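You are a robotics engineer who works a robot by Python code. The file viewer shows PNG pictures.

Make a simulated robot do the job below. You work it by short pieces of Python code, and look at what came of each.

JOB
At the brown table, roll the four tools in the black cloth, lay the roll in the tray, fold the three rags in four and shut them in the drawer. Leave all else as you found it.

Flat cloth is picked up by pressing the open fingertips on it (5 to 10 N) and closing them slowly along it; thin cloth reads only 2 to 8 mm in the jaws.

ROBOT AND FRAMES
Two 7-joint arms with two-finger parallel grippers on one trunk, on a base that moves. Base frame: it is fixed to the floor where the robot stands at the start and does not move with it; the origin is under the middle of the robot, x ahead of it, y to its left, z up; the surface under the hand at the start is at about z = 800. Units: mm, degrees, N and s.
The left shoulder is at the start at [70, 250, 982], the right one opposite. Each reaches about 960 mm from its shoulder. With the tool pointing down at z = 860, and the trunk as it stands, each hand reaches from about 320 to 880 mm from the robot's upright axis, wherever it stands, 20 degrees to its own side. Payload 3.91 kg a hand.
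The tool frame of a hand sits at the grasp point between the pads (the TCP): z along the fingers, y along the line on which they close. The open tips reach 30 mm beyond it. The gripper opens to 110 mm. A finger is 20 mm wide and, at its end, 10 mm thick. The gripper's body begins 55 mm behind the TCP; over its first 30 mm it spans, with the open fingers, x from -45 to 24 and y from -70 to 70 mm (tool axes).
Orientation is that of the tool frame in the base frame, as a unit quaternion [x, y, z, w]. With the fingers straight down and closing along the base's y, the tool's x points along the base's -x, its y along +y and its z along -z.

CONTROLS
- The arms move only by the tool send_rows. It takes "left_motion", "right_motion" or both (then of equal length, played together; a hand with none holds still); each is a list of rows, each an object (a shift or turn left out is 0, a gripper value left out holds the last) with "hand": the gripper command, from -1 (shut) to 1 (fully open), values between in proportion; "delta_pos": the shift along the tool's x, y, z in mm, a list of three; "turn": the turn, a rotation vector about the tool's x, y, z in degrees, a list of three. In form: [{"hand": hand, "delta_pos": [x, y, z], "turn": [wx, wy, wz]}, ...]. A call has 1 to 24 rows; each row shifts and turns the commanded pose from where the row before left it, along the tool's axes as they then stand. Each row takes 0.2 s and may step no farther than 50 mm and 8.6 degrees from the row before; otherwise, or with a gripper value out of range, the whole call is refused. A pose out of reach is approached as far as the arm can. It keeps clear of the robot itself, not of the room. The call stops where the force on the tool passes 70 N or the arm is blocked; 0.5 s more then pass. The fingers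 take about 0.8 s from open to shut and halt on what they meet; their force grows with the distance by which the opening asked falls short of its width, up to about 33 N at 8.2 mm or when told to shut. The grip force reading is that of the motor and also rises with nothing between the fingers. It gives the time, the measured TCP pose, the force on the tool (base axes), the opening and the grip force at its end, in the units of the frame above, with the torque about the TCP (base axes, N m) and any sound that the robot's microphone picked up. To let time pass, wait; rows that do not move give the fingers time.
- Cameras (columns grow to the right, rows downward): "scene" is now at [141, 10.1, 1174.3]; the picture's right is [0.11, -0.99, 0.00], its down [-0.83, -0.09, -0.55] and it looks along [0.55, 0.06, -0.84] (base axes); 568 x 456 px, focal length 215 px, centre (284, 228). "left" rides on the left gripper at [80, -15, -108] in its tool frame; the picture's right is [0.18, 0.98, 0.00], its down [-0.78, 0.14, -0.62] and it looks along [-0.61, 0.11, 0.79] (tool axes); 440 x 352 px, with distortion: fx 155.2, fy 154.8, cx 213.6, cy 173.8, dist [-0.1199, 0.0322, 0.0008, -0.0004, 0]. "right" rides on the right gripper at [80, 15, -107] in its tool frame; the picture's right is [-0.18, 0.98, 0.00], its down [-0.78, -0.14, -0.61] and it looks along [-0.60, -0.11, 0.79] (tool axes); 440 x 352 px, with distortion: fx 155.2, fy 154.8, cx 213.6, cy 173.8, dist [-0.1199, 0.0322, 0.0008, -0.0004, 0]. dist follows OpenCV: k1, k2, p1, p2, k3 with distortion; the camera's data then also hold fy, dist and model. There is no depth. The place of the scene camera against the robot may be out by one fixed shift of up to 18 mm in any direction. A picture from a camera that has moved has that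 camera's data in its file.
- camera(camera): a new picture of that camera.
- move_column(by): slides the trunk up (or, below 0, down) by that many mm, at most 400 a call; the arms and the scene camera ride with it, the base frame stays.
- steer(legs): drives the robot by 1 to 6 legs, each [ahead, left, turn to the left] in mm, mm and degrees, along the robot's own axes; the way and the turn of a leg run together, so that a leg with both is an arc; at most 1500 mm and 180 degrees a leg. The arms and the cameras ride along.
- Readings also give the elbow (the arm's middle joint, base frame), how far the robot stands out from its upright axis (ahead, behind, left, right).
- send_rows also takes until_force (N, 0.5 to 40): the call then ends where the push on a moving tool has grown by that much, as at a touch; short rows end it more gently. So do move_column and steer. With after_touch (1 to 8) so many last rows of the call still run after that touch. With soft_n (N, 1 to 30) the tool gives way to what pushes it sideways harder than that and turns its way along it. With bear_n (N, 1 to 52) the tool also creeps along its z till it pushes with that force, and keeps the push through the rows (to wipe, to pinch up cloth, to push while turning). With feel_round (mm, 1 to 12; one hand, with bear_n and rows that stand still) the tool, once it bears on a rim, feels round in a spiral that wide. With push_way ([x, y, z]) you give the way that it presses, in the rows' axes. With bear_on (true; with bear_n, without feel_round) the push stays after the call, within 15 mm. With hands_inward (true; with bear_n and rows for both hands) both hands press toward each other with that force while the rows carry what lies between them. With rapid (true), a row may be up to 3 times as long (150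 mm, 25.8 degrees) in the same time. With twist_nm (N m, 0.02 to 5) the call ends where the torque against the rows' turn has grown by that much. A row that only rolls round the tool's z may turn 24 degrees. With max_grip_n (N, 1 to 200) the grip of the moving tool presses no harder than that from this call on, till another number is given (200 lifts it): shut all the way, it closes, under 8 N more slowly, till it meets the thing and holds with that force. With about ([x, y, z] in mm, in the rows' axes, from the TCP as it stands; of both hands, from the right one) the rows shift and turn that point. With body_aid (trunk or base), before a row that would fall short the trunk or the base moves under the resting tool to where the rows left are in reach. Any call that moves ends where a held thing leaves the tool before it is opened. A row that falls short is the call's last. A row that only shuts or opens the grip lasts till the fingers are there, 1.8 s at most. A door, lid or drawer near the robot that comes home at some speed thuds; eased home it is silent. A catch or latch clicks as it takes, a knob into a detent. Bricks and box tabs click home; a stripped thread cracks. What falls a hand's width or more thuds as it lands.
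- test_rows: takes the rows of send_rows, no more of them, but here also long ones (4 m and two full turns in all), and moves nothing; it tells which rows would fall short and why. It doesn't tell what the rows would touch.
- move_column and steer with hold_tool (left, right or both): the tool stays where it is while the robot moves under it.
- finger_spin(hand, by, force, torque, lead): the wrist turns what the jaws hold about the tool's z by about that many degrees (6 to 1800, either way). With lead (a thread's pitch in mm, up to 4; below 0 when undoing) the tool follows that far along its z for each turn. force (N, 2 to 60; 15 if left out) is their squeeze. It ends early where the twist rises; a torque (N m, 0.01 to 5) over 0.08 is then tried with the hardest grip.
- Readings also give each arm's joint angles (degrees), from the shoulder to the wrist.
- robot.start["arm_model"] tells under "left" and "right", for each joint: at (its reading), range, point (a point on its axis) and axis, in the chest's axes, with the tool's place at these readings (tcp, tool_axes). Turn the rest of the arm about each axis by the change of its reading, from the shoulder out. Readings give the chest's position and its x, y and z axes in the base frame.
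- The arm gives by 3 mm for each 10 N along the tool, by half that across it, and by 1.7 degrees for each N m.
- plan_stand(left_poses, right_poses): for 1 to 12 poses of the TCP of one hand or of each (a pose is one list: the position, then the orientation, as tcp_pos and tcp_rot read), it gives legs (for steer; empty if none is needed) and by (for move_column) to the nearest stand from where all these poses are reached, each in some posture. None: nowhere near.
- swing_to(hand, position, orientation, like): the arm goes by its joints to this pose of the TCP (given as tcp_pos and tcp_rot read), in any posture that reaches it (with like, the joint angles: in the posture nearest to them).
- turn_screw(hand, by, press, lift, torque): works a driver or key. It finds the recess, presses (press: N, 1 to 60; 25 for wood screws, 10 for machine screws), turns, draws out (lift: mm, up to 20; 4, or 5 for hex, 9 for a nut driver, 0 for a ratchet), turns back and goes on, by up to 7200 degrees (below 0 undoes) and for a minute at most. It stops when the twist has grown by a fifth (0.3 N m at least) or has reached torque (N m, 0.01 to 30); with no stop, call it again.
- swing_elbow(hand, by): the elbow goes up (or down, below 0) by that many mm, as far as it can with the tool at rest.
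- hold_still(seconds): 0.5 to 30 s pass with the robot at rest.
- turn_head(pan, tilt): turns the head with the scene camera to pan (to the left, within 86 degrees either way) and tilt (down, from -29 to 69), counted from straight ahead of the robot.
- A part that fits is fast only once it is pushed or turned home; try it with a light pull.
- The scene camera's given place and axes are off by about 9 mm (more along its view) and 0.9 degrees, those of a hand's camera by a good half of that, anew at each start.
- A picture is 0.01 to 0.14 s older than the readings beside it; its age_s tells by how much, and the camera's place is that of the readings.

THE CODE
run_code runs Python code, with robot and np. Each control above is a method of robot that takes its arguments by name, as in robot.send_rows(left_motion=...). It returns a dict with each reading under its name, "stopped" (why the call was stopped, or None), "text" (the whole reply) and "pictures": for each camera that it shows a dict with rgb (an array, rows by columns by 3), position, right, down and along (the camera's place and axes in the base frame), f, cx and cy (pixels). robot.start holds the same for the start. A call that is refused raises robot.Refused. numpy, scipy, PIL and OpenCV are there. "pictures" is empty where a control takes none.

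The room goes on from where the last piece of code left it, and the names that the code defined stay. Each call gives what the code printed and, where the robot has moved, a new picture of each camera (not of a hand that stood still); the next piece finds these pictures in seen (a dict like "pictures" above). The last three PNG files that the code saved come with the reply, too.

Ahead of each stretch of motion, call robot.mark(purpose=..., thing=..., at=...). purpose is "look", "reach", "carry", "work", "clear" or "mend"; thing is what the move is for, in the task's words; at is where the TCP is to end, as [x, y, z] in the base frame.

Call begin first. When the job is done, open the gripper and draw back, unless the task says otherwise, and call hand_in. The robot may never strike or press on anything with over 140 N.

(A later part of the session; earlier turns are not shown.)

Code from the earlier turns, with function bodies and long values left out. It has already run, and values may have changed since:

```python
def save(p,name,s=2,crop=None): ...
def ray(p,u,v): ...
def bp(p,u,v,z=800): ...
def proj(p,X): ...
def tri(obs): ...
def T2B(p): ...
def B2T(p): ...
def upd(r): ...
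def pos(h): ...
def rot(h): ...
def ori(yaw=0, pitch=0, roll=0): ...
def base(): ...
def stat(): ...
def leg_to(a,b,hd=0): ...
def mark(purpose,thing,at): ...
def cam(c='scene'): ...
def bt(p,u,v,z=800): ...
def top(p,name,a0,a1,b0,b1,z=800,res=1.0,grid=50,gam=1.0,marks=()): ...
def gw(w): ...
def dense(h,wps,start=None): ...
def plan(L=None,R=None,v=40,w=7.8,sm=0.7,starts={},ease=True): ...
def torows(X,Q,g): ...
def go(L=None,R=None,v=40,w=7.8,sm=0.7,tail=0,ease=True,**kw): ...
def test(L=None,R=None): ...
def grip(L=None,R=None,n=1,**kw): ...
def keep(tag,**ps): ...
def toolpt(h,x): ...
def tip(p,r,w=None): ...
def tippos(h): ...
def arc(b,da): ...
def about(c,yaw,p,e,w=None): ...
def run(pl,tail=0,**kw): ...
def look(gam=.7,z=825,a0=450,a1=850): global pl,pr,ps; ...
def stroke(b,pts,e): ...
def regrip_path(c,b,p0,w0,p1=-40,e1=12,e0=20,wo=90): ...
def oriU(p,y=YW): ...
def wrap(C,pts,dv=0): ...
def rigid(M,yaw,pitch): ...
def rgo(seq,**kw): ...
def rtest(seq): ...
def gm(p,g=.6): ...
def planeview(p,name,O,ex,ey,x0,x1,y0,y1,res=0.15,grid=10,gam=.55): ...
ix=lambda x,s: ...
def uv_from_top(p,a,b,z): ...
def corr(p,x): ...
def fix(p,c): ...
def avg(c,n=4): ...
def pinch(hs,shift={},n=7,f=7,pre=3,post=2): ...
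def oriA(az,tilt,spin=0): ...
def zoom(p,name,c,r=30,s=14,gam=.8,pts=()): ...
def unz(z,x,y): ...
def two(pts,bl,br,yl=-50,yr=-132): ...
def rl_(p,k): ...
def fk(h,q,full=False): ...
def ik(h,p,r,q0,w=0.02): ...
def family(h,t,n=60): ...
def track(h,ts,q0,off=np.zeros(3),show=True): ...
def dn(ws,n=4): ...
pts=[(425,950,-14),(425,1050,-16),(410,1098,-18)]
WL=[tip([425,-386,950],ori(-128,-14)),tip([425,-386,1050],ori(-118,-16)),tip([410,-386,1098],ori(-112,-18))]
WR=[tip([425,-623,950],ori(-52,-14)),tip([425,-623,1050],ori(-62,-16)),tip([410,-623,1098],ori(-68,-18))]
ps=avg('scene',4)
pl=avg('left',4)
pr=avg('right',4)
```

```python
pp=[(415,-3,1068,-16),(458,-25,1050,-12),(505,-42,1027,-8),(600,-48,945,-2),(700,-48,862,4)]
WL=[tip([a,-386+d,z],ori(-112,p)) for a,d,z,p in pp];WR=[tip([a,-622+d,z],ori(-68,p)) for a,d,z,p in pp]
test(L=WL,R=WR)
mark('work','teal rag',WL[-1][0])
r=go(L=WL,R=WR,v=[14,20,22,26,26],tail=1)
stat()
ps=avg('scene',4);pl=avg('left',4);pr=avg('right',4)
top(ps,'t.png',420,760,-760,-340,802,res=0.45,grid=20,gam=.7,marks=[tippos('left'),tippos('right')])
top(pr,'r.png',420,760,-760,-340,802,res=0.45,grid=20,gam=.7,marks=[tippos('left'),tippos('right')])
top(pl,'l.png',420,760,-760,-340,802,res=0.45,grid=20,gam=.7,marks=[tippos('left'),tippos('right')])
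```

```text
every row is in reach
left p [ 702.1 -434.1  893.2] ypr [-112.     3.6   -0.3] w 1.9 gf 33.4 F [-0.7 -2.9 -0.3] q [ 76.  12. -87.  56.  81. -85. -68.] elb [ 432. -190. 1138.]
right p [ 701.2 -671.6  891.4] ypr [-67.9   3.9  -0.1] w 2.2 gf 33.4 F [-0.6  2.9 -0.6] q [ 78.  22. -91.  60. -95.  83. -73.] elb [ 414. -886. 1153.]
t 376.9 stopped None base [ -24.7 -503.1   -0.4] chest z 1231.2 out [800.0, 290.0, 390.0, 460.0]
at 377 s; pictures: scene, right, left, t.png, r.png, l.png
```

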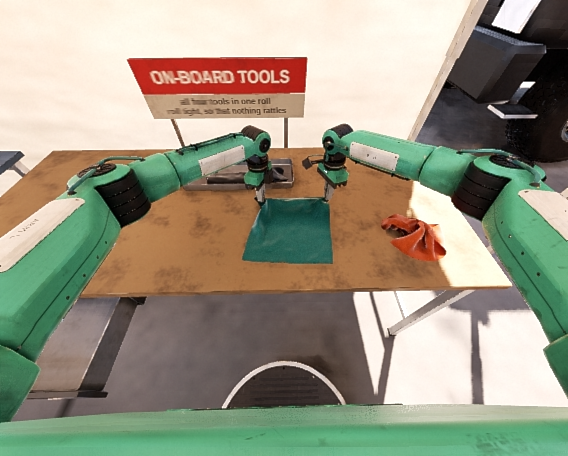

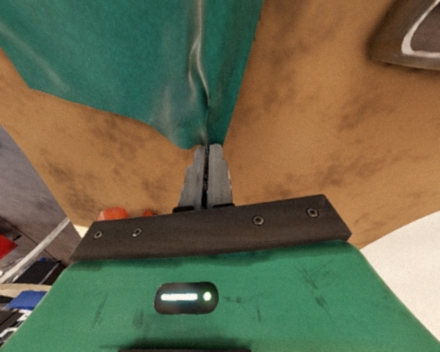

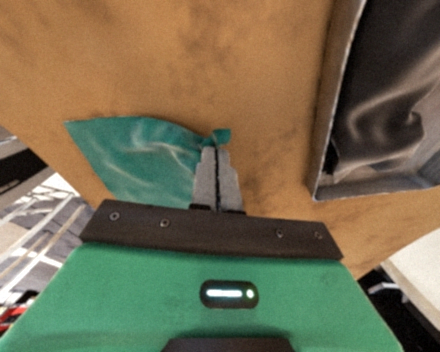

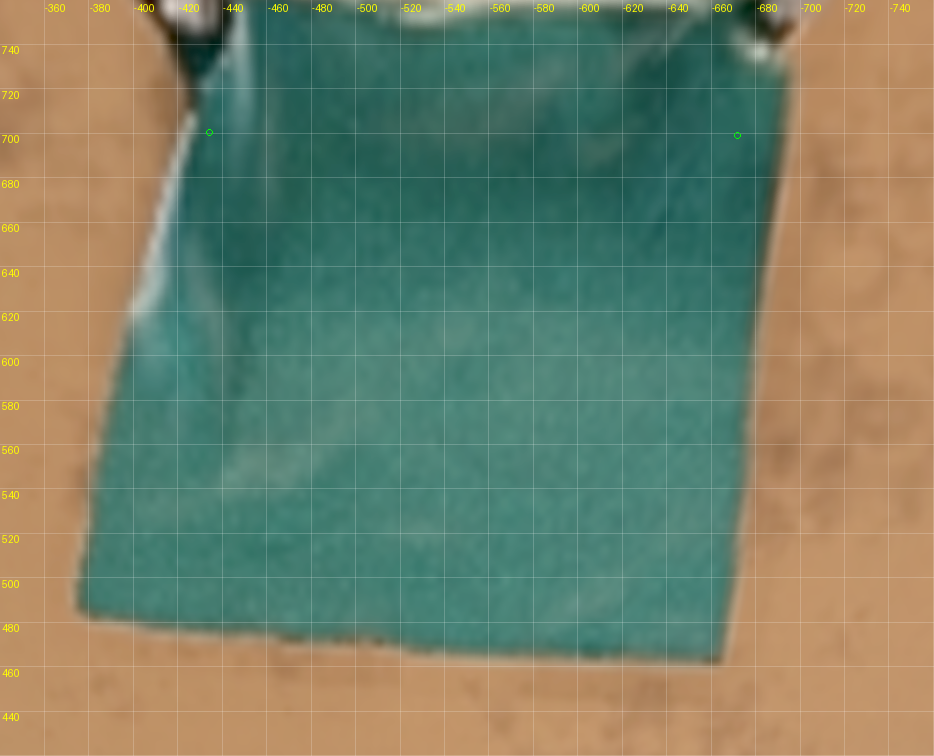

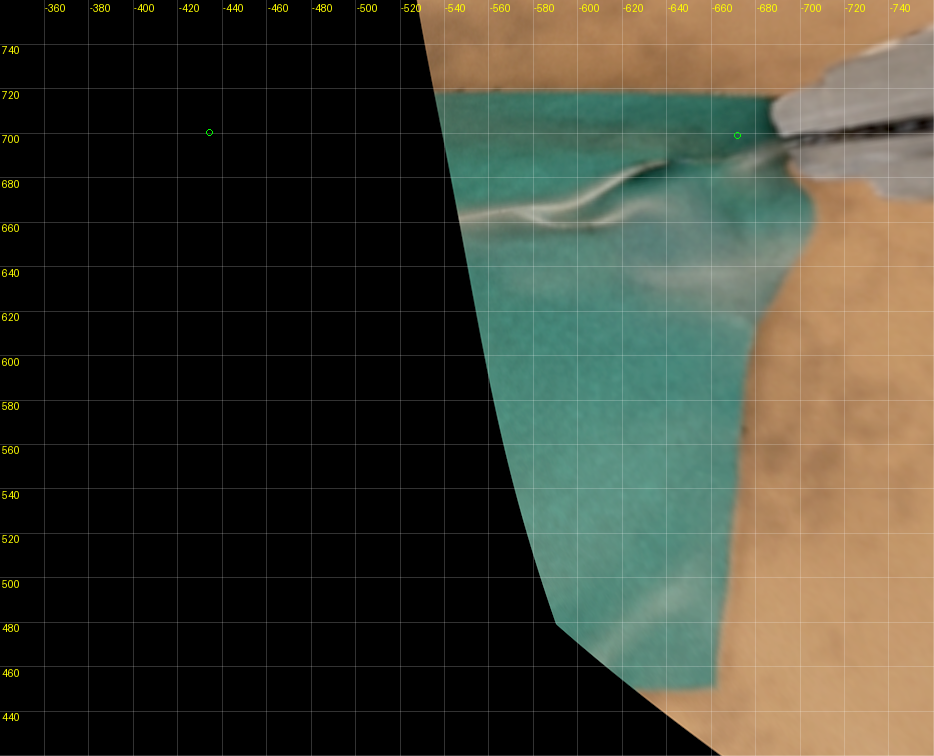

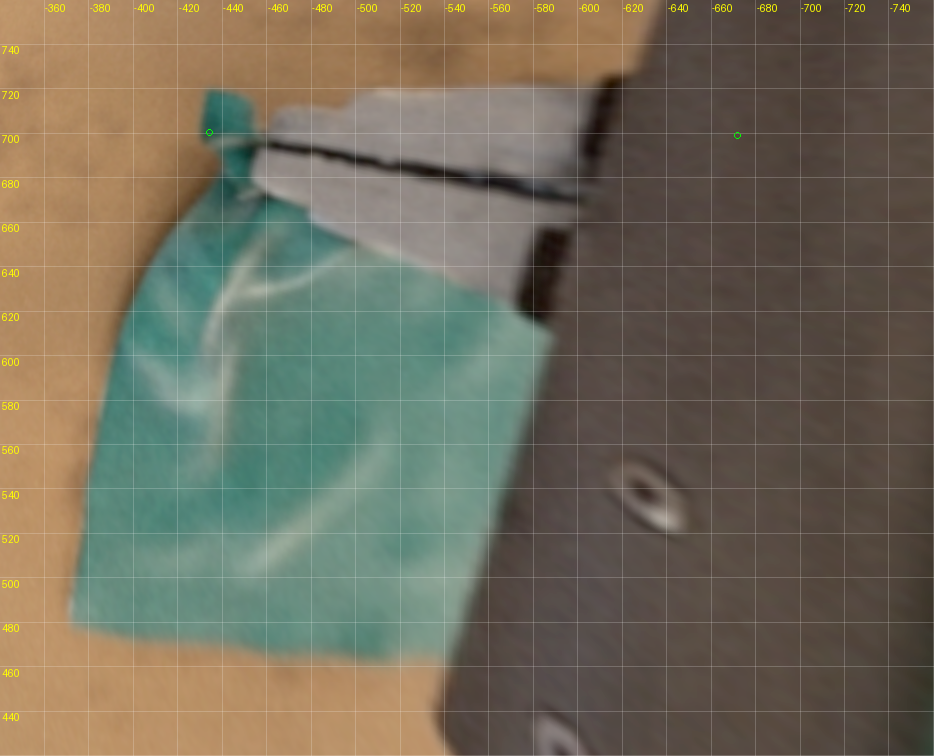

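```python
pl_=[(660,-428,885,-4),(600,-418,887,-14),(542,-409,856,-24),(510,-403,816,-30)]
pr_=[(642,-664,885,-4),(578,-653,887,-14),(518,-644,856,-24),(483,-637,815,-30)]
WL=[tip([a,b,z],ori(-112,p)) for a,b,z,p in pl_];WR=[tip([a,b,z],ori(-72,p)) for a,b,z,p in pr_]
test(L=WL,R=WR)
mark('work','teal rag',WL[-1][0])
r=go(L=WL,R=WR,v=[22,24,22,14],tail=1)
stat()
ps=avg('scene',4);pl=avg('left',4);pr=avg('right',4)
mk=[tippos('left'),tippos('right')]
top(ps,'t.png',420,680,-720,-320,803,res=0.4,grid=20,gam=.7,marks=mk)
top(pr,'r.png',420,680,-720,-480,803,res=0.4,grid=20,gam=.7,marks=mk)
top(pl,'l.png',420,680,-560,-320,803,res=0.4,grid=20,gam=.7,marks=mk)
```

```text
every row is in reach
left p [ 495.7 -402.3  843.3] ypr [-111.9  -29.8    0.5] w 1.9 gf 32.8 F [-0.5 -0.5 -0.1] q [  67.   35. -101.  116.   31.  -79.  -19.] elb [ 362.  -44. 1095.]
right p [ 467.8 -636.2  842. ] ypr [-72.1 -29.9   0.1] w 2.2 gf 33.4 F [-0.7  0.3  0.3] q [  67.   39. -104.  122. -151.   77.  -13.] elb [ 338. -993. 1103.]
t 380.5 stopped None base [ -24.7 -503.1   -0.4] chest z 1231.4 out [550.0, 290.0, 530.0, 560.0]
at 382 s; pictures: scene, right, left, t.png, r.png, l.png
```

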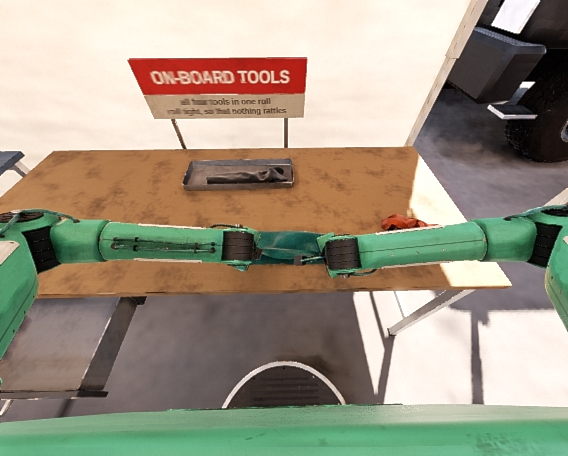

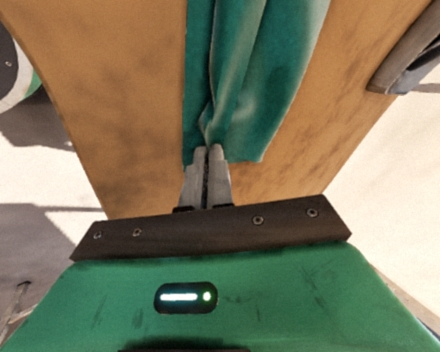

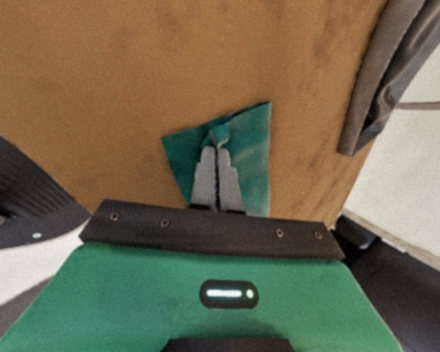

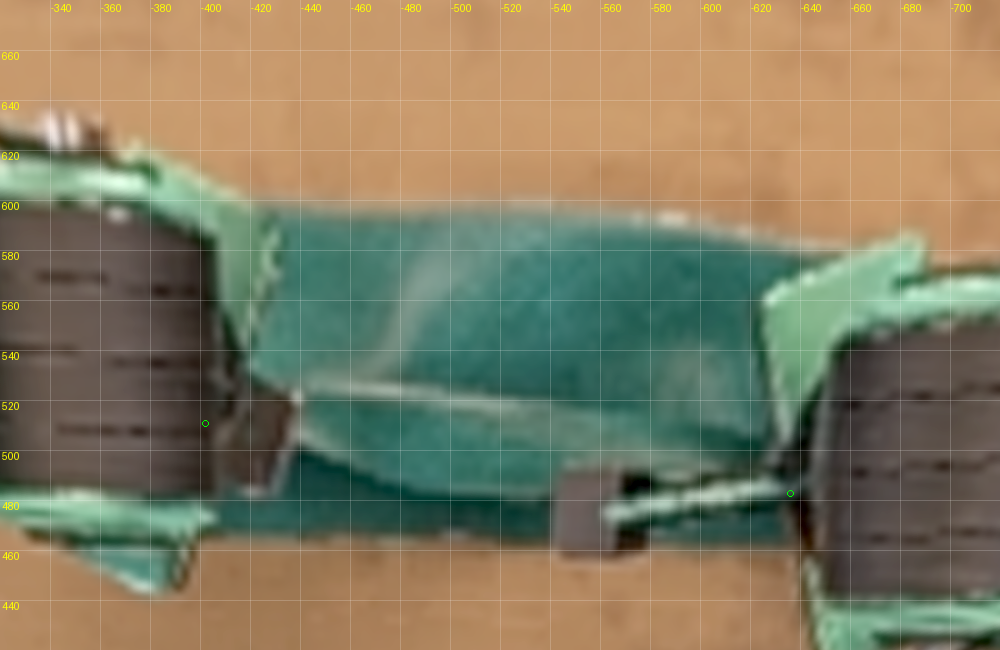

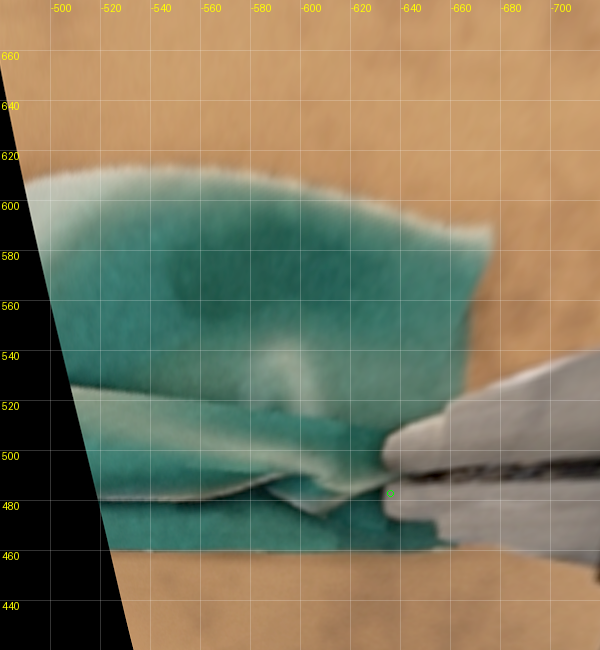

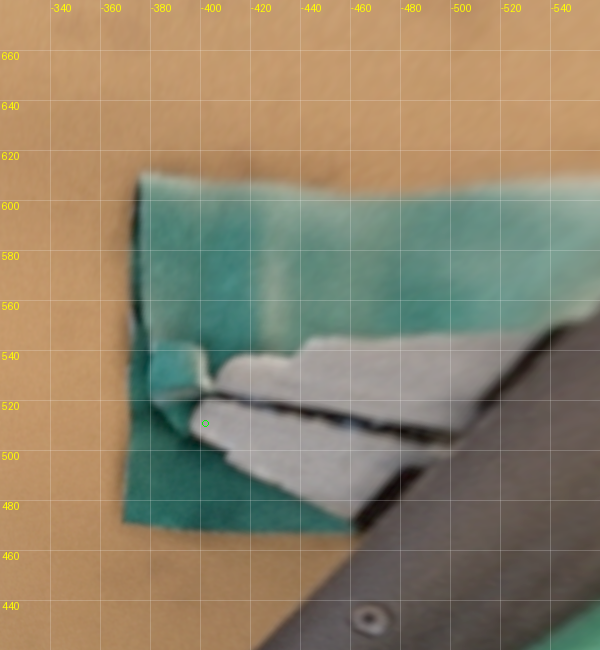

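```python
mark('clear','teal rag',[430,-330,900])
WL=[tip([512,-401,817],ori(-112,-30),20),tip([488,-396,821],ori(-112,-33),24),tip([455,-370,860],ori(-100,-26),32),([450,-320,915],ori(-75,-12),42)]
WR=[tip([491,-638,817],ori(-72,-30),20),tip([467,-643,821],ori(-72,-33),24),tip([440,-680,865],ori(-70,-24),30),([440,-770,935],ori(-66,-8),36)]
r=go(L=WL,R=WR,v=[3,11,24,30])
stat()
ps=avg('scene',4);pl=avg('left',4);pr=avg('right',4)
top(ps,'t.png',400,680,-720,-320,803,res=0.4,grid=20,gam=.7)
top(pl,'l.png',400,680,-720,-320,803,res=0.4,grid=20,gam=.7)
```

```text
left p [ 449.4 -319.5  915.3] ypr [-75.  -12.   -0.1] w 42.2 gf 0.1 F [-0.6 -0.3 -0.2] q [ 66.  50. -86. 126.  58. -85.   3.] elb [ 303.   37. 1124.]
right p [ 439.3 -769.8  935.4] ypr [-66.2  -8.   -0.1] w 35.0 gf 0.2 F [-0.5  0.1 -0.1] q [  82.   61.  -99.  127. -111.   76.  -45.] elb [  249. -1095.  1199.]
t 384.6 stopped None base [ -24.7 -503.1   -0.4] chest z 1231.9 out [520.0, 290.0, 610.0, 660.0]
at 385 s; pictures: scene, right, left, t.png, l.png
```

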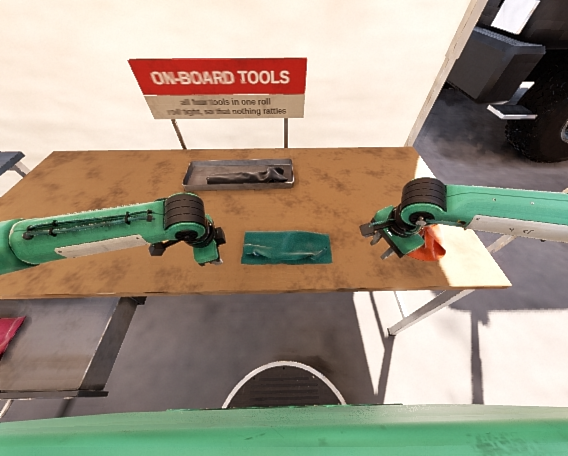

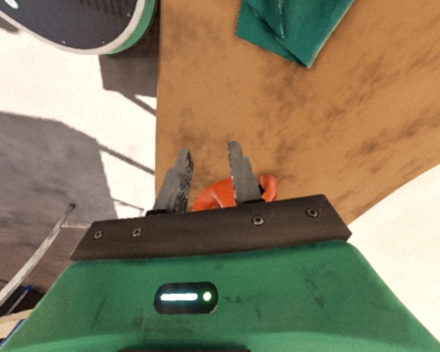

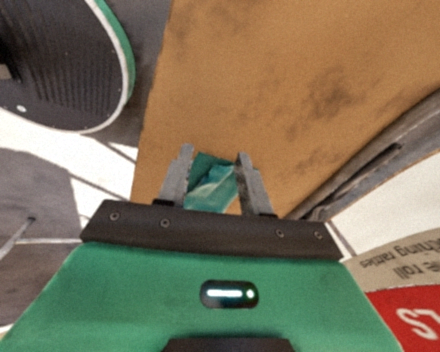

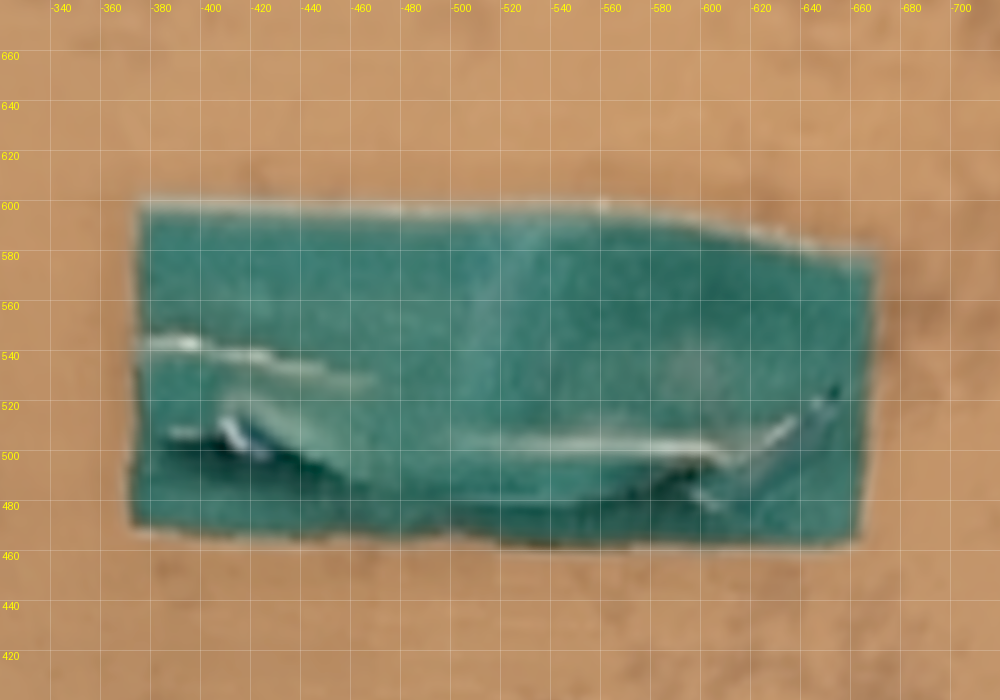

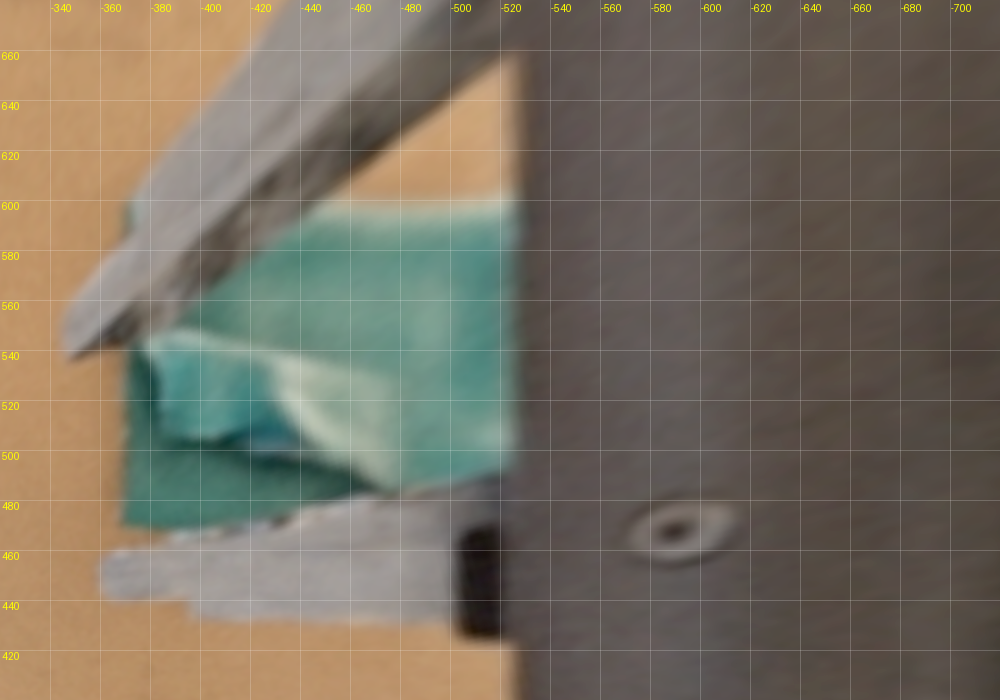

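```python
mark('mend','teal rag',[487,-392,833])
WL=[([478,-372,895],ori(-50,0),40),([486,-390,875],ori(-40,0),40)]
WR=[([468,-690,915],ori(-112,0),38),([481,-645,875],ori(-135,0),38)]
r=go(L=WL,R=WR,v=[30,16])
stat()
pl=avg('left',4);pr=avg('right',4)
top(pl,'l.png',440,600,-500,-340,802,res=0.22,grid=20,gam=.65)
top(pr,'r.png',440,600,-700,-540,802,res=0.22,grid=20,gam=.65)
```

```text
left p [ 485.8 -390.6  874.1] ypr [-39.9  -0.    0.1] w 39.1 gf 0.1 F [-0.7  0.1 -0.2] q [ 63.  35. -82. 108.  66. -89.  33.] elb [ 354.  -43. 1080.]
right p [ 481.1 -644.7  874.4] ypr [-135.    -0.     0.2] w 38.1 gf 0.1 F [-0.7 -0.5 -0.7] q [  72.   38.  -94.  110. -108.   80.   28.] elb [ 353. -988. 1133.]
t 387.4 stopped None base [ -24.7 -503.1   -0.4] chest z 1232.3 out [600.0, 290.0, 530.0, 550.0]
at 387 s; pictures: scene, right, left, l.png, r.png
```

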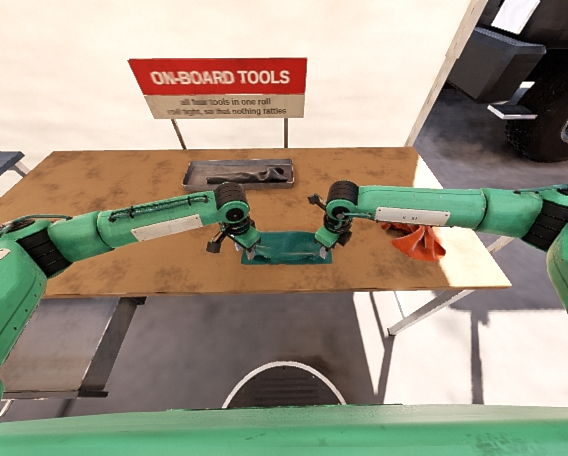

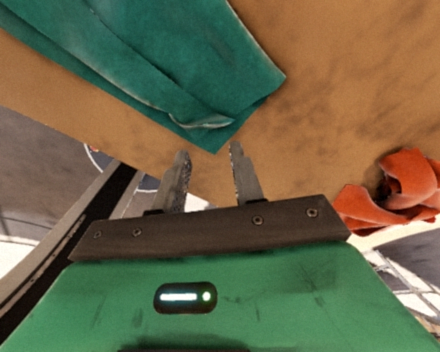

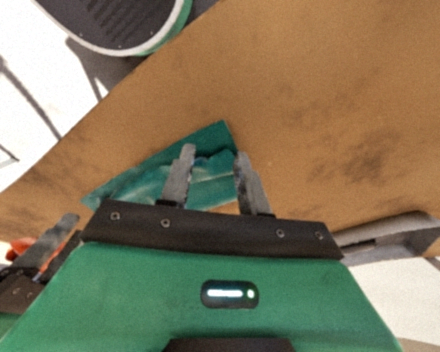

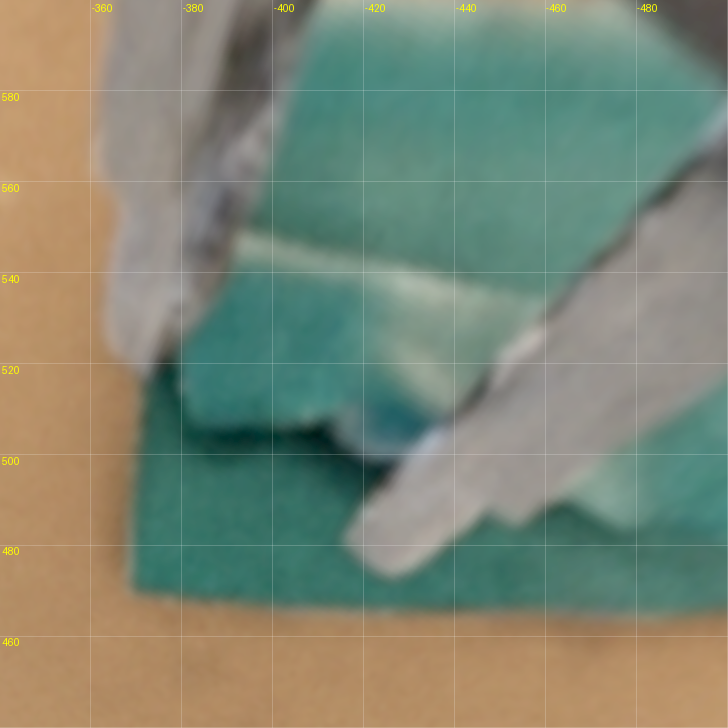

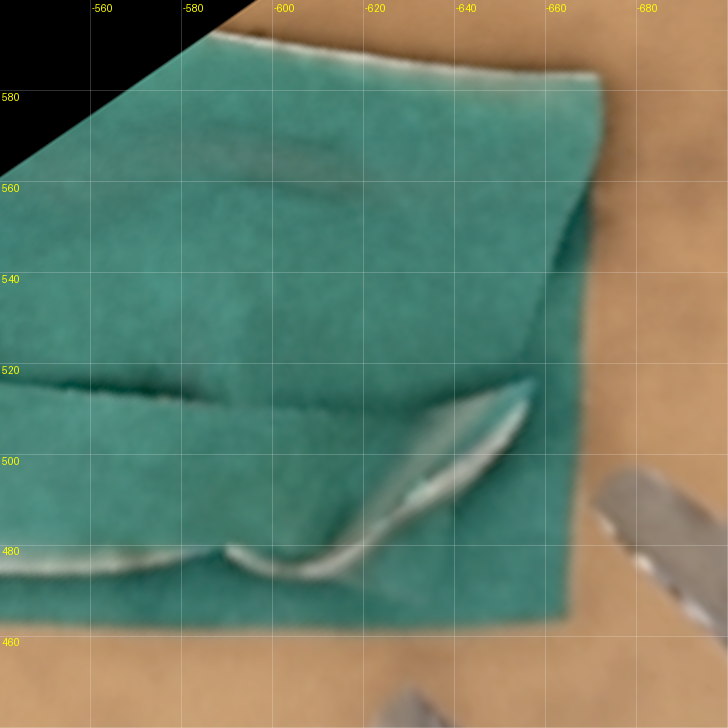

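```python
r=go(L=[([486,-394,836],ori(-24,0),37)],R=[([484,-645,836],ori(-137,0),38)],v=16)
r=pinch(['left','right'],n=9,f=8)
stat()
pl=avg('left',4);pr=avg('right',4)
zoom(pl,'l.png',(215,140),r=60,s=6,gam=.7);zoom(pr,'r.png',(210,130),r=60,s=6,gam=.7)
```

```text
left p [ 486.  -395.2  832.2] ypr [-24.3   0.1  -0.2] w 1.9 gf 33.1 F [-0.6 -3.8  7.9] q [ 58.  33. -82. 105.  62. -87.  46.] elb [ 343.  -52. 1051.]
right p [ 484.5 -643.8  832.7] ypr [-136.5   -0.1    0.2] w 1.9 gf 33.0 F [-0.5  2.7  7.6] q [  69.   37.  -96.  106. -112.   77.   28.] elb [ 351. -980. 1111.]
t 393.6 stopped None base [ -24.7 -503.1   -0.4] chest z 1232.3 out [610.0, 290.0, 520.0, 550.0]
at 394 s; pictures: scene, right, left, l.png, r.png
```

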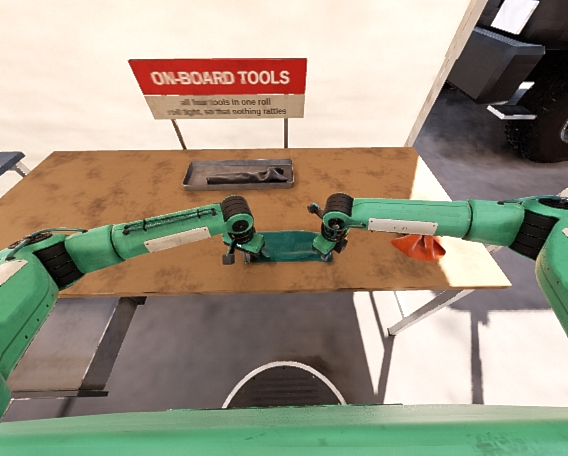

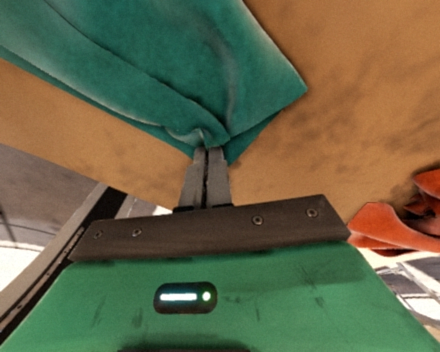

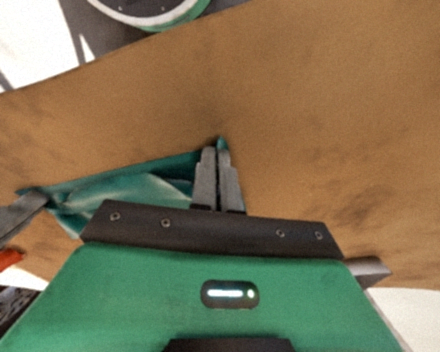

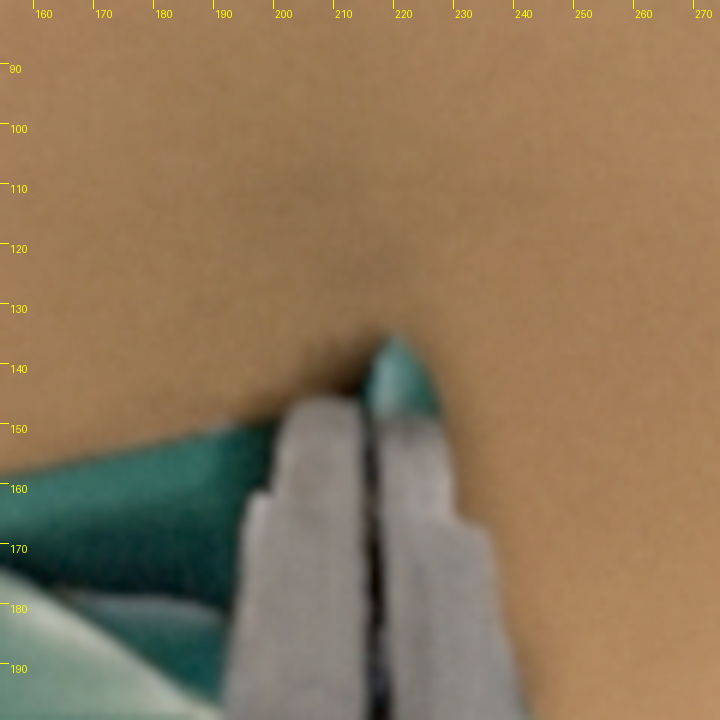

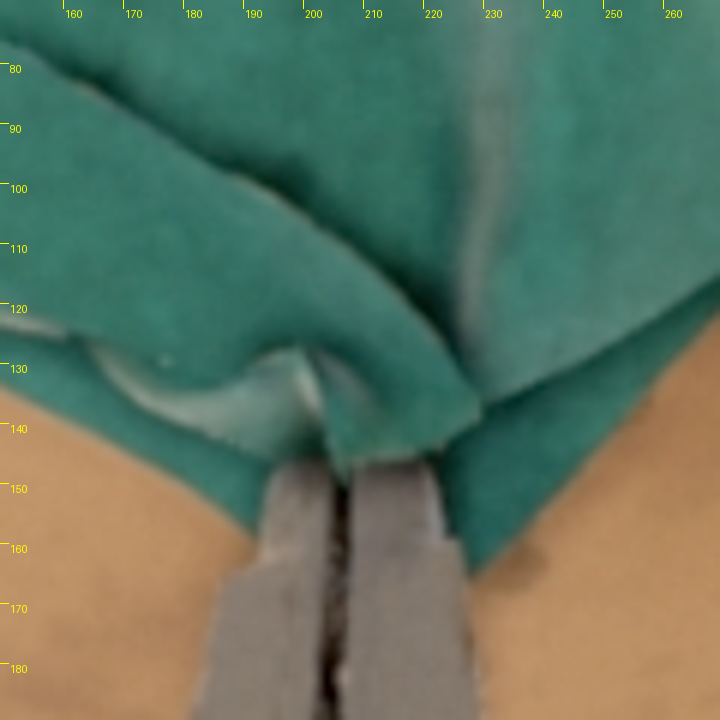

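```python
WL=[tip([486,-398,850],ori(-34,0)),tip([475,-399,960],ori(-44,-5)),tip([452,-399,1070],ori(-46,-12)),tip([440,-399,1104],ori(-46,-14))]
WR=[tip([485,-641,850],ori(-136,0)),tip([475,-639,960],ori(-135,-5)),tip([452,-639,1070],ori(-134,-12)),tip([440,-639,1104],ori(-134,-14))]
test(L=WL,R=WR)
mark('mend','teal rag',WL[-1][0])
r=go(L=WL,R=WR,v=[16,26,24,12],tail=3)
stat()
ps=avg('scene',4);pl=avg('left',4);pr=avg('right',4)
zoom(ps,'s.png',(290,220),r=90,s=5,gam=.7)
zoom(pr,'r.png',(200,90),r=80,s=5,gam=.7);zoom(pl,'l.png',(220,110),r=80,s=5,gam=.7)
```

```text
every row is in reach
left p [ 432.5 -398.6 1129.2] ypr [-45.5 -13.8   0.2] w 1.5 gf 32.5 F [-0.7 -0.1 -0.5] q [  93.   36.  -78.  128.   86. -100.   45.] elb [ 383.  -34. 1252.]
right p [ 433.1 -638.1 1128.9] ypr [-134.6  -13.6   -0.7] w 1.7 gf 33.1 F [-0.6  0.1 -0.8] q [ 94.  41. -80. 129. -93.  98.  42.] elb [  358. -1001.  1259.]
t 397.6 stopped None base [ -24.7 -503.1   -0.4] chest z 1231.9 out [520.0, 290.0, 540.0, 570.0]
at 399 s; pictures: scene, right, left, s.png, r.png, l.png
```

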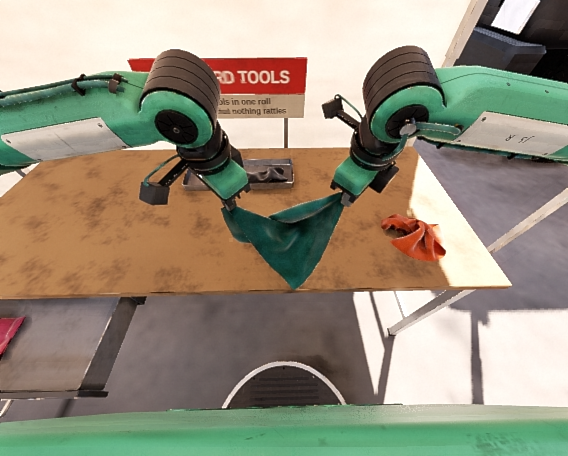

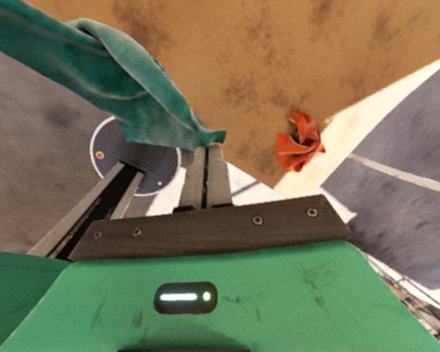

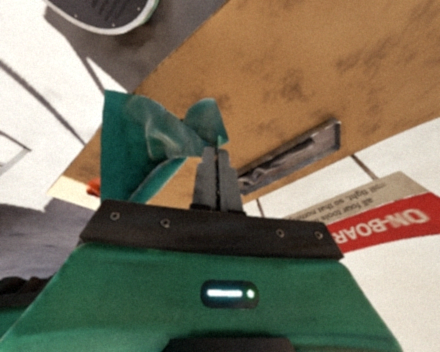

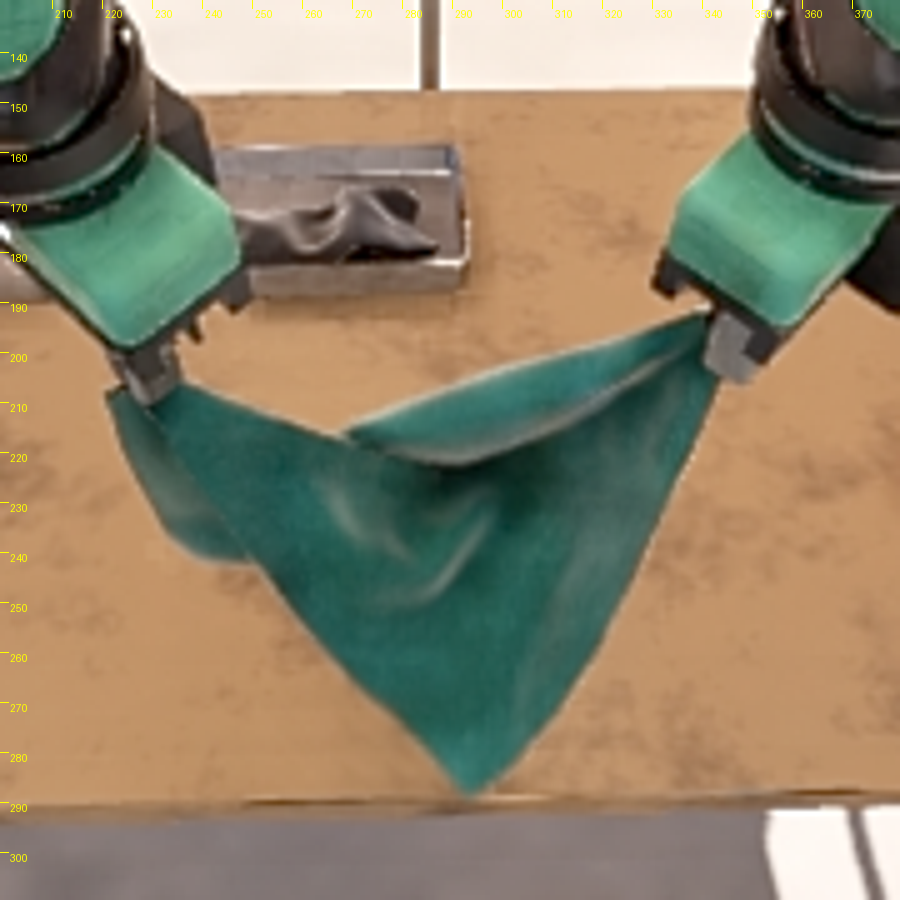

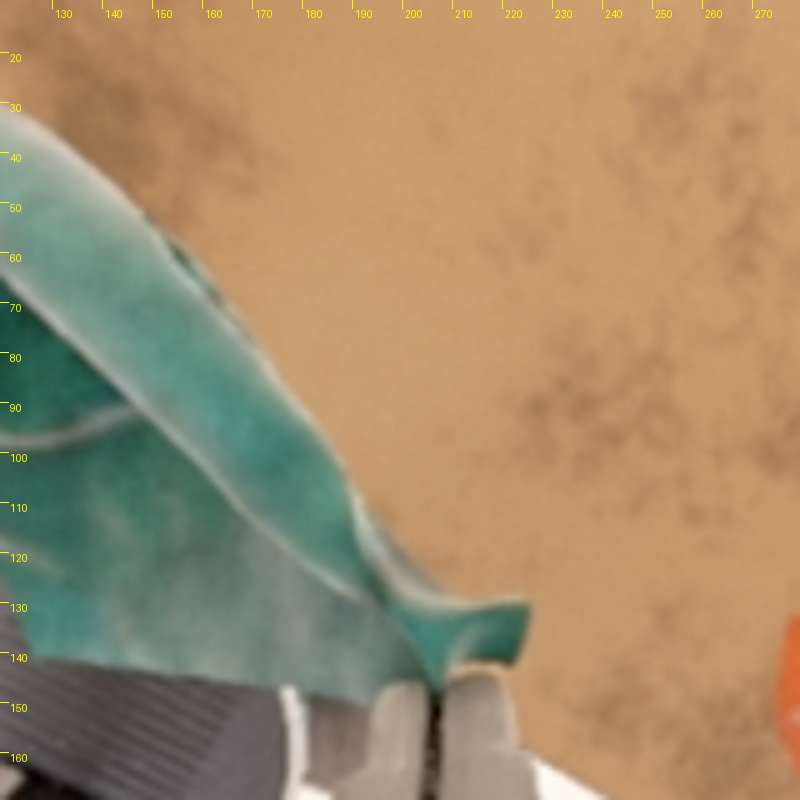

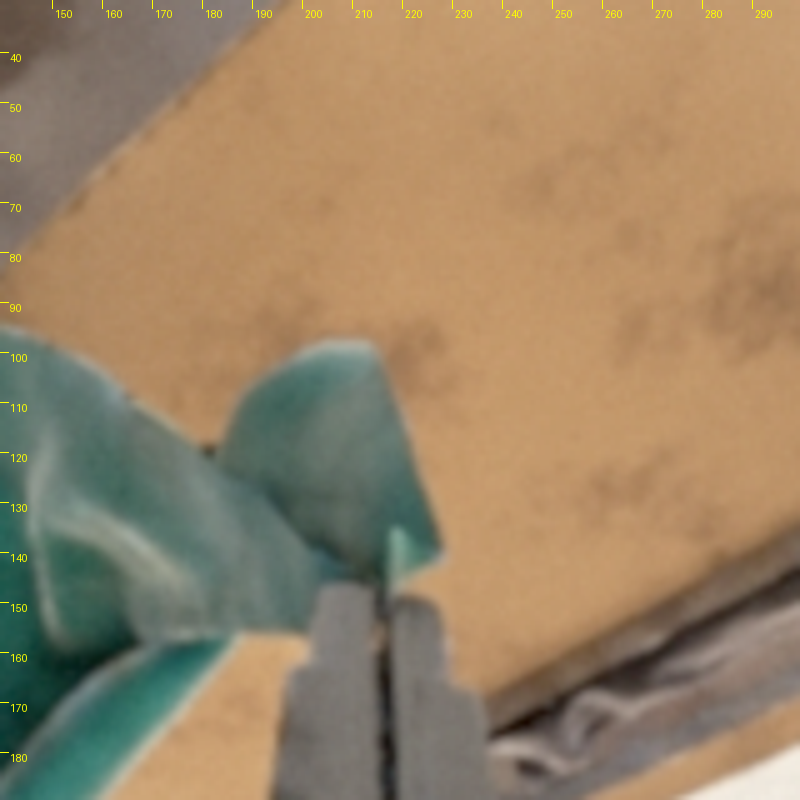

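```python
WL=[tip([520,-430,1140],ori(-30,-14)),tip([600,-465,1160],ori(-12,-14))]
WR=[tip([500,-650,1040],ori(-132,-12)),tip([570,-640,945],oriA(50,25,180))]
R2=[tip([568,-642,947],oriA(50,27,180),36),tip([520,-640,985],oriA(55,55,180),36)]
test(L=WL+WL[-1:]*2,R=WR+R2)
mark('mend','teal rag',R2[-1][0])
r=go(L=WL,R=WR,v=[26,22])
r=go(R=R2,v=[1.5,20],tail=3)
stat()
ps=avg('scene',4);pr=avg('right',4)
zoom(ps,'s.png',(280,190),r=70,s=6,gam=.7)
zoom(pr,'r.png',(210,100),r=100,s=4,gam=.7)
```

```text
every row is in reach
left p [ 592.8 -465.9 1189.7] ypr [-12.4 -14.5   0.3] w 1.7 gf 33.1 F [-0.6 -0.  -0.5] q [  97.   22.  -78.   94.   83. -100.   59.] elb [ 425. -126. 1282.]
right p [ 505.9 -659.5 1003.2] ypr [-112.2  -27.8   49.6] w 36.6 gf 0.0 F [-0.5 -0.   0.1] q [  61.   63.  -77.  126. -117.   32.   12.] elb [  219. -1101.  1139.]
t 405.6 stopped None base [ -24.7 -503.1   -0.4] chest z 1231.3 out [650.0, 290.0, 450.0, 670.0]
at 408 s; pictures: scene, right, left, s.png, r.png
```

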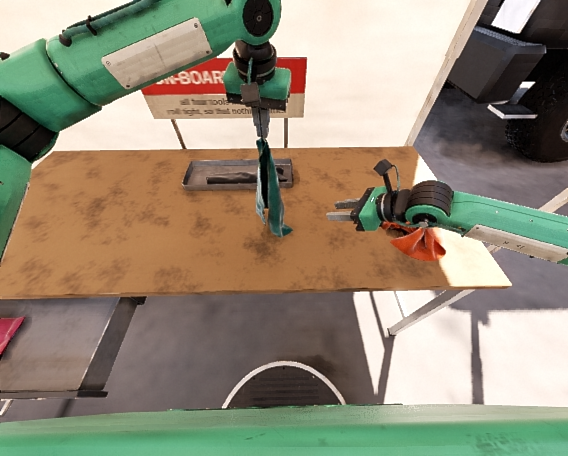

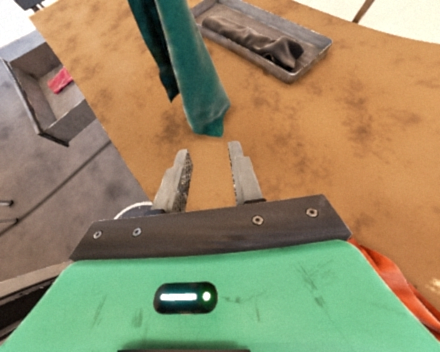

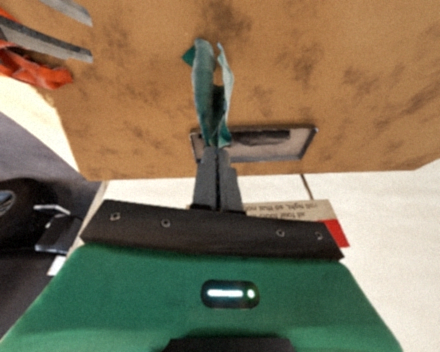

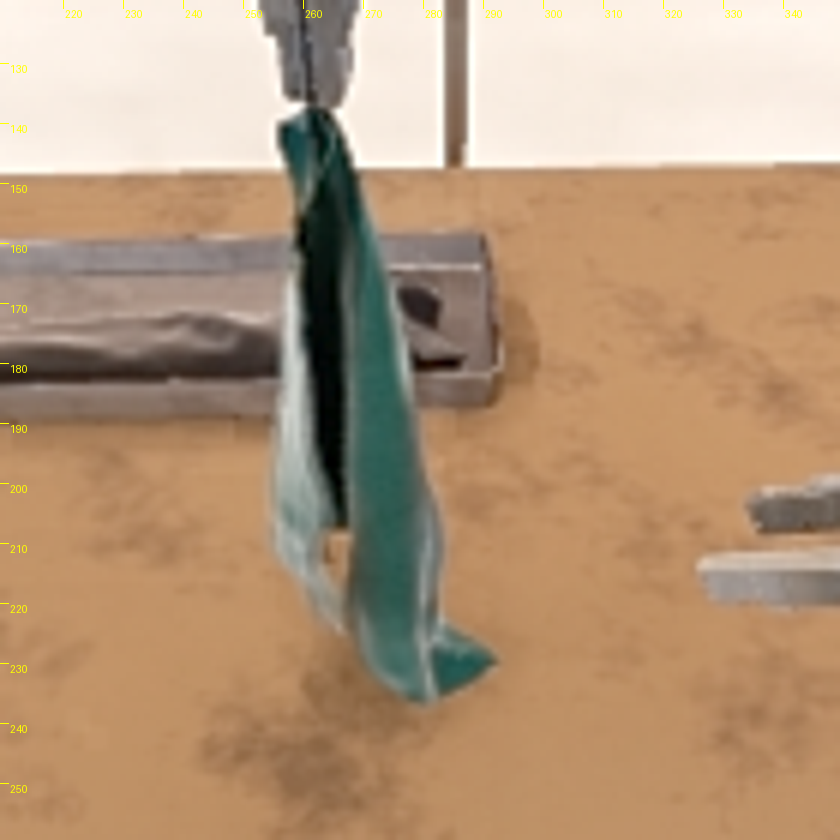

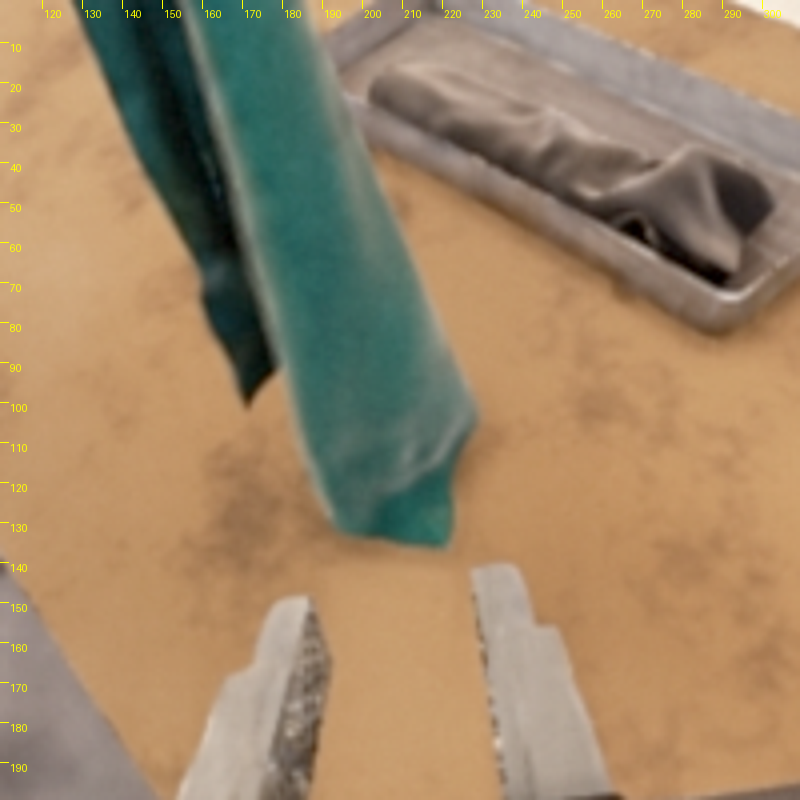

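```python
pl=avg('left',6);ps=avg('scene',6);pr=avg('right',6)
for n,o in dict(A=[(ps,292,230),(pr,221,136),(pl,182,59)],B=[(ps,281,237),(pr,194,133)],C=[(ps,266,224),(pr,171,101),(pl,219,43)],D=[(ps,283,210),(pr,229,103)]).items():
    X=tri(o);print(n,B2T(X),[ (proj(p,X)-[u,v]).round(1) for p,u,v in o],proj(pl,X))
zoom(pl,'l.png',(210,85),r=60,s=7,gam=.7)
zoom(ps,'s.png',(275,215),r=30,s=14,gam=.7)
zoom(pr,'r.png',(200,105),r=45,s=9,gam=.7)
```

```text
A [ 597.1 -543.2  806.5] [array([-0.1, -0.3]), array([-0.2,  0.6]), array([0. , 0.2])] [182.   59.2]
B [ 552.8 -502.9  827. ] [array([-0.2, -0.4]), array([-0. ,  0.6])] [194.9  39.4]
C [ 552.5 -453.9  896. ] [array([-1.3, -0.1]), array([-0.7,  1. ]), array([-1.9,  1.4])] [217.1  44.4]
D [ 654.8 -513.5  848.2] [array([-0., -0.]), array([-0.,  0.])] [195.   86.8]
at 408 s; pictures: l.png, s.png, r.png
```

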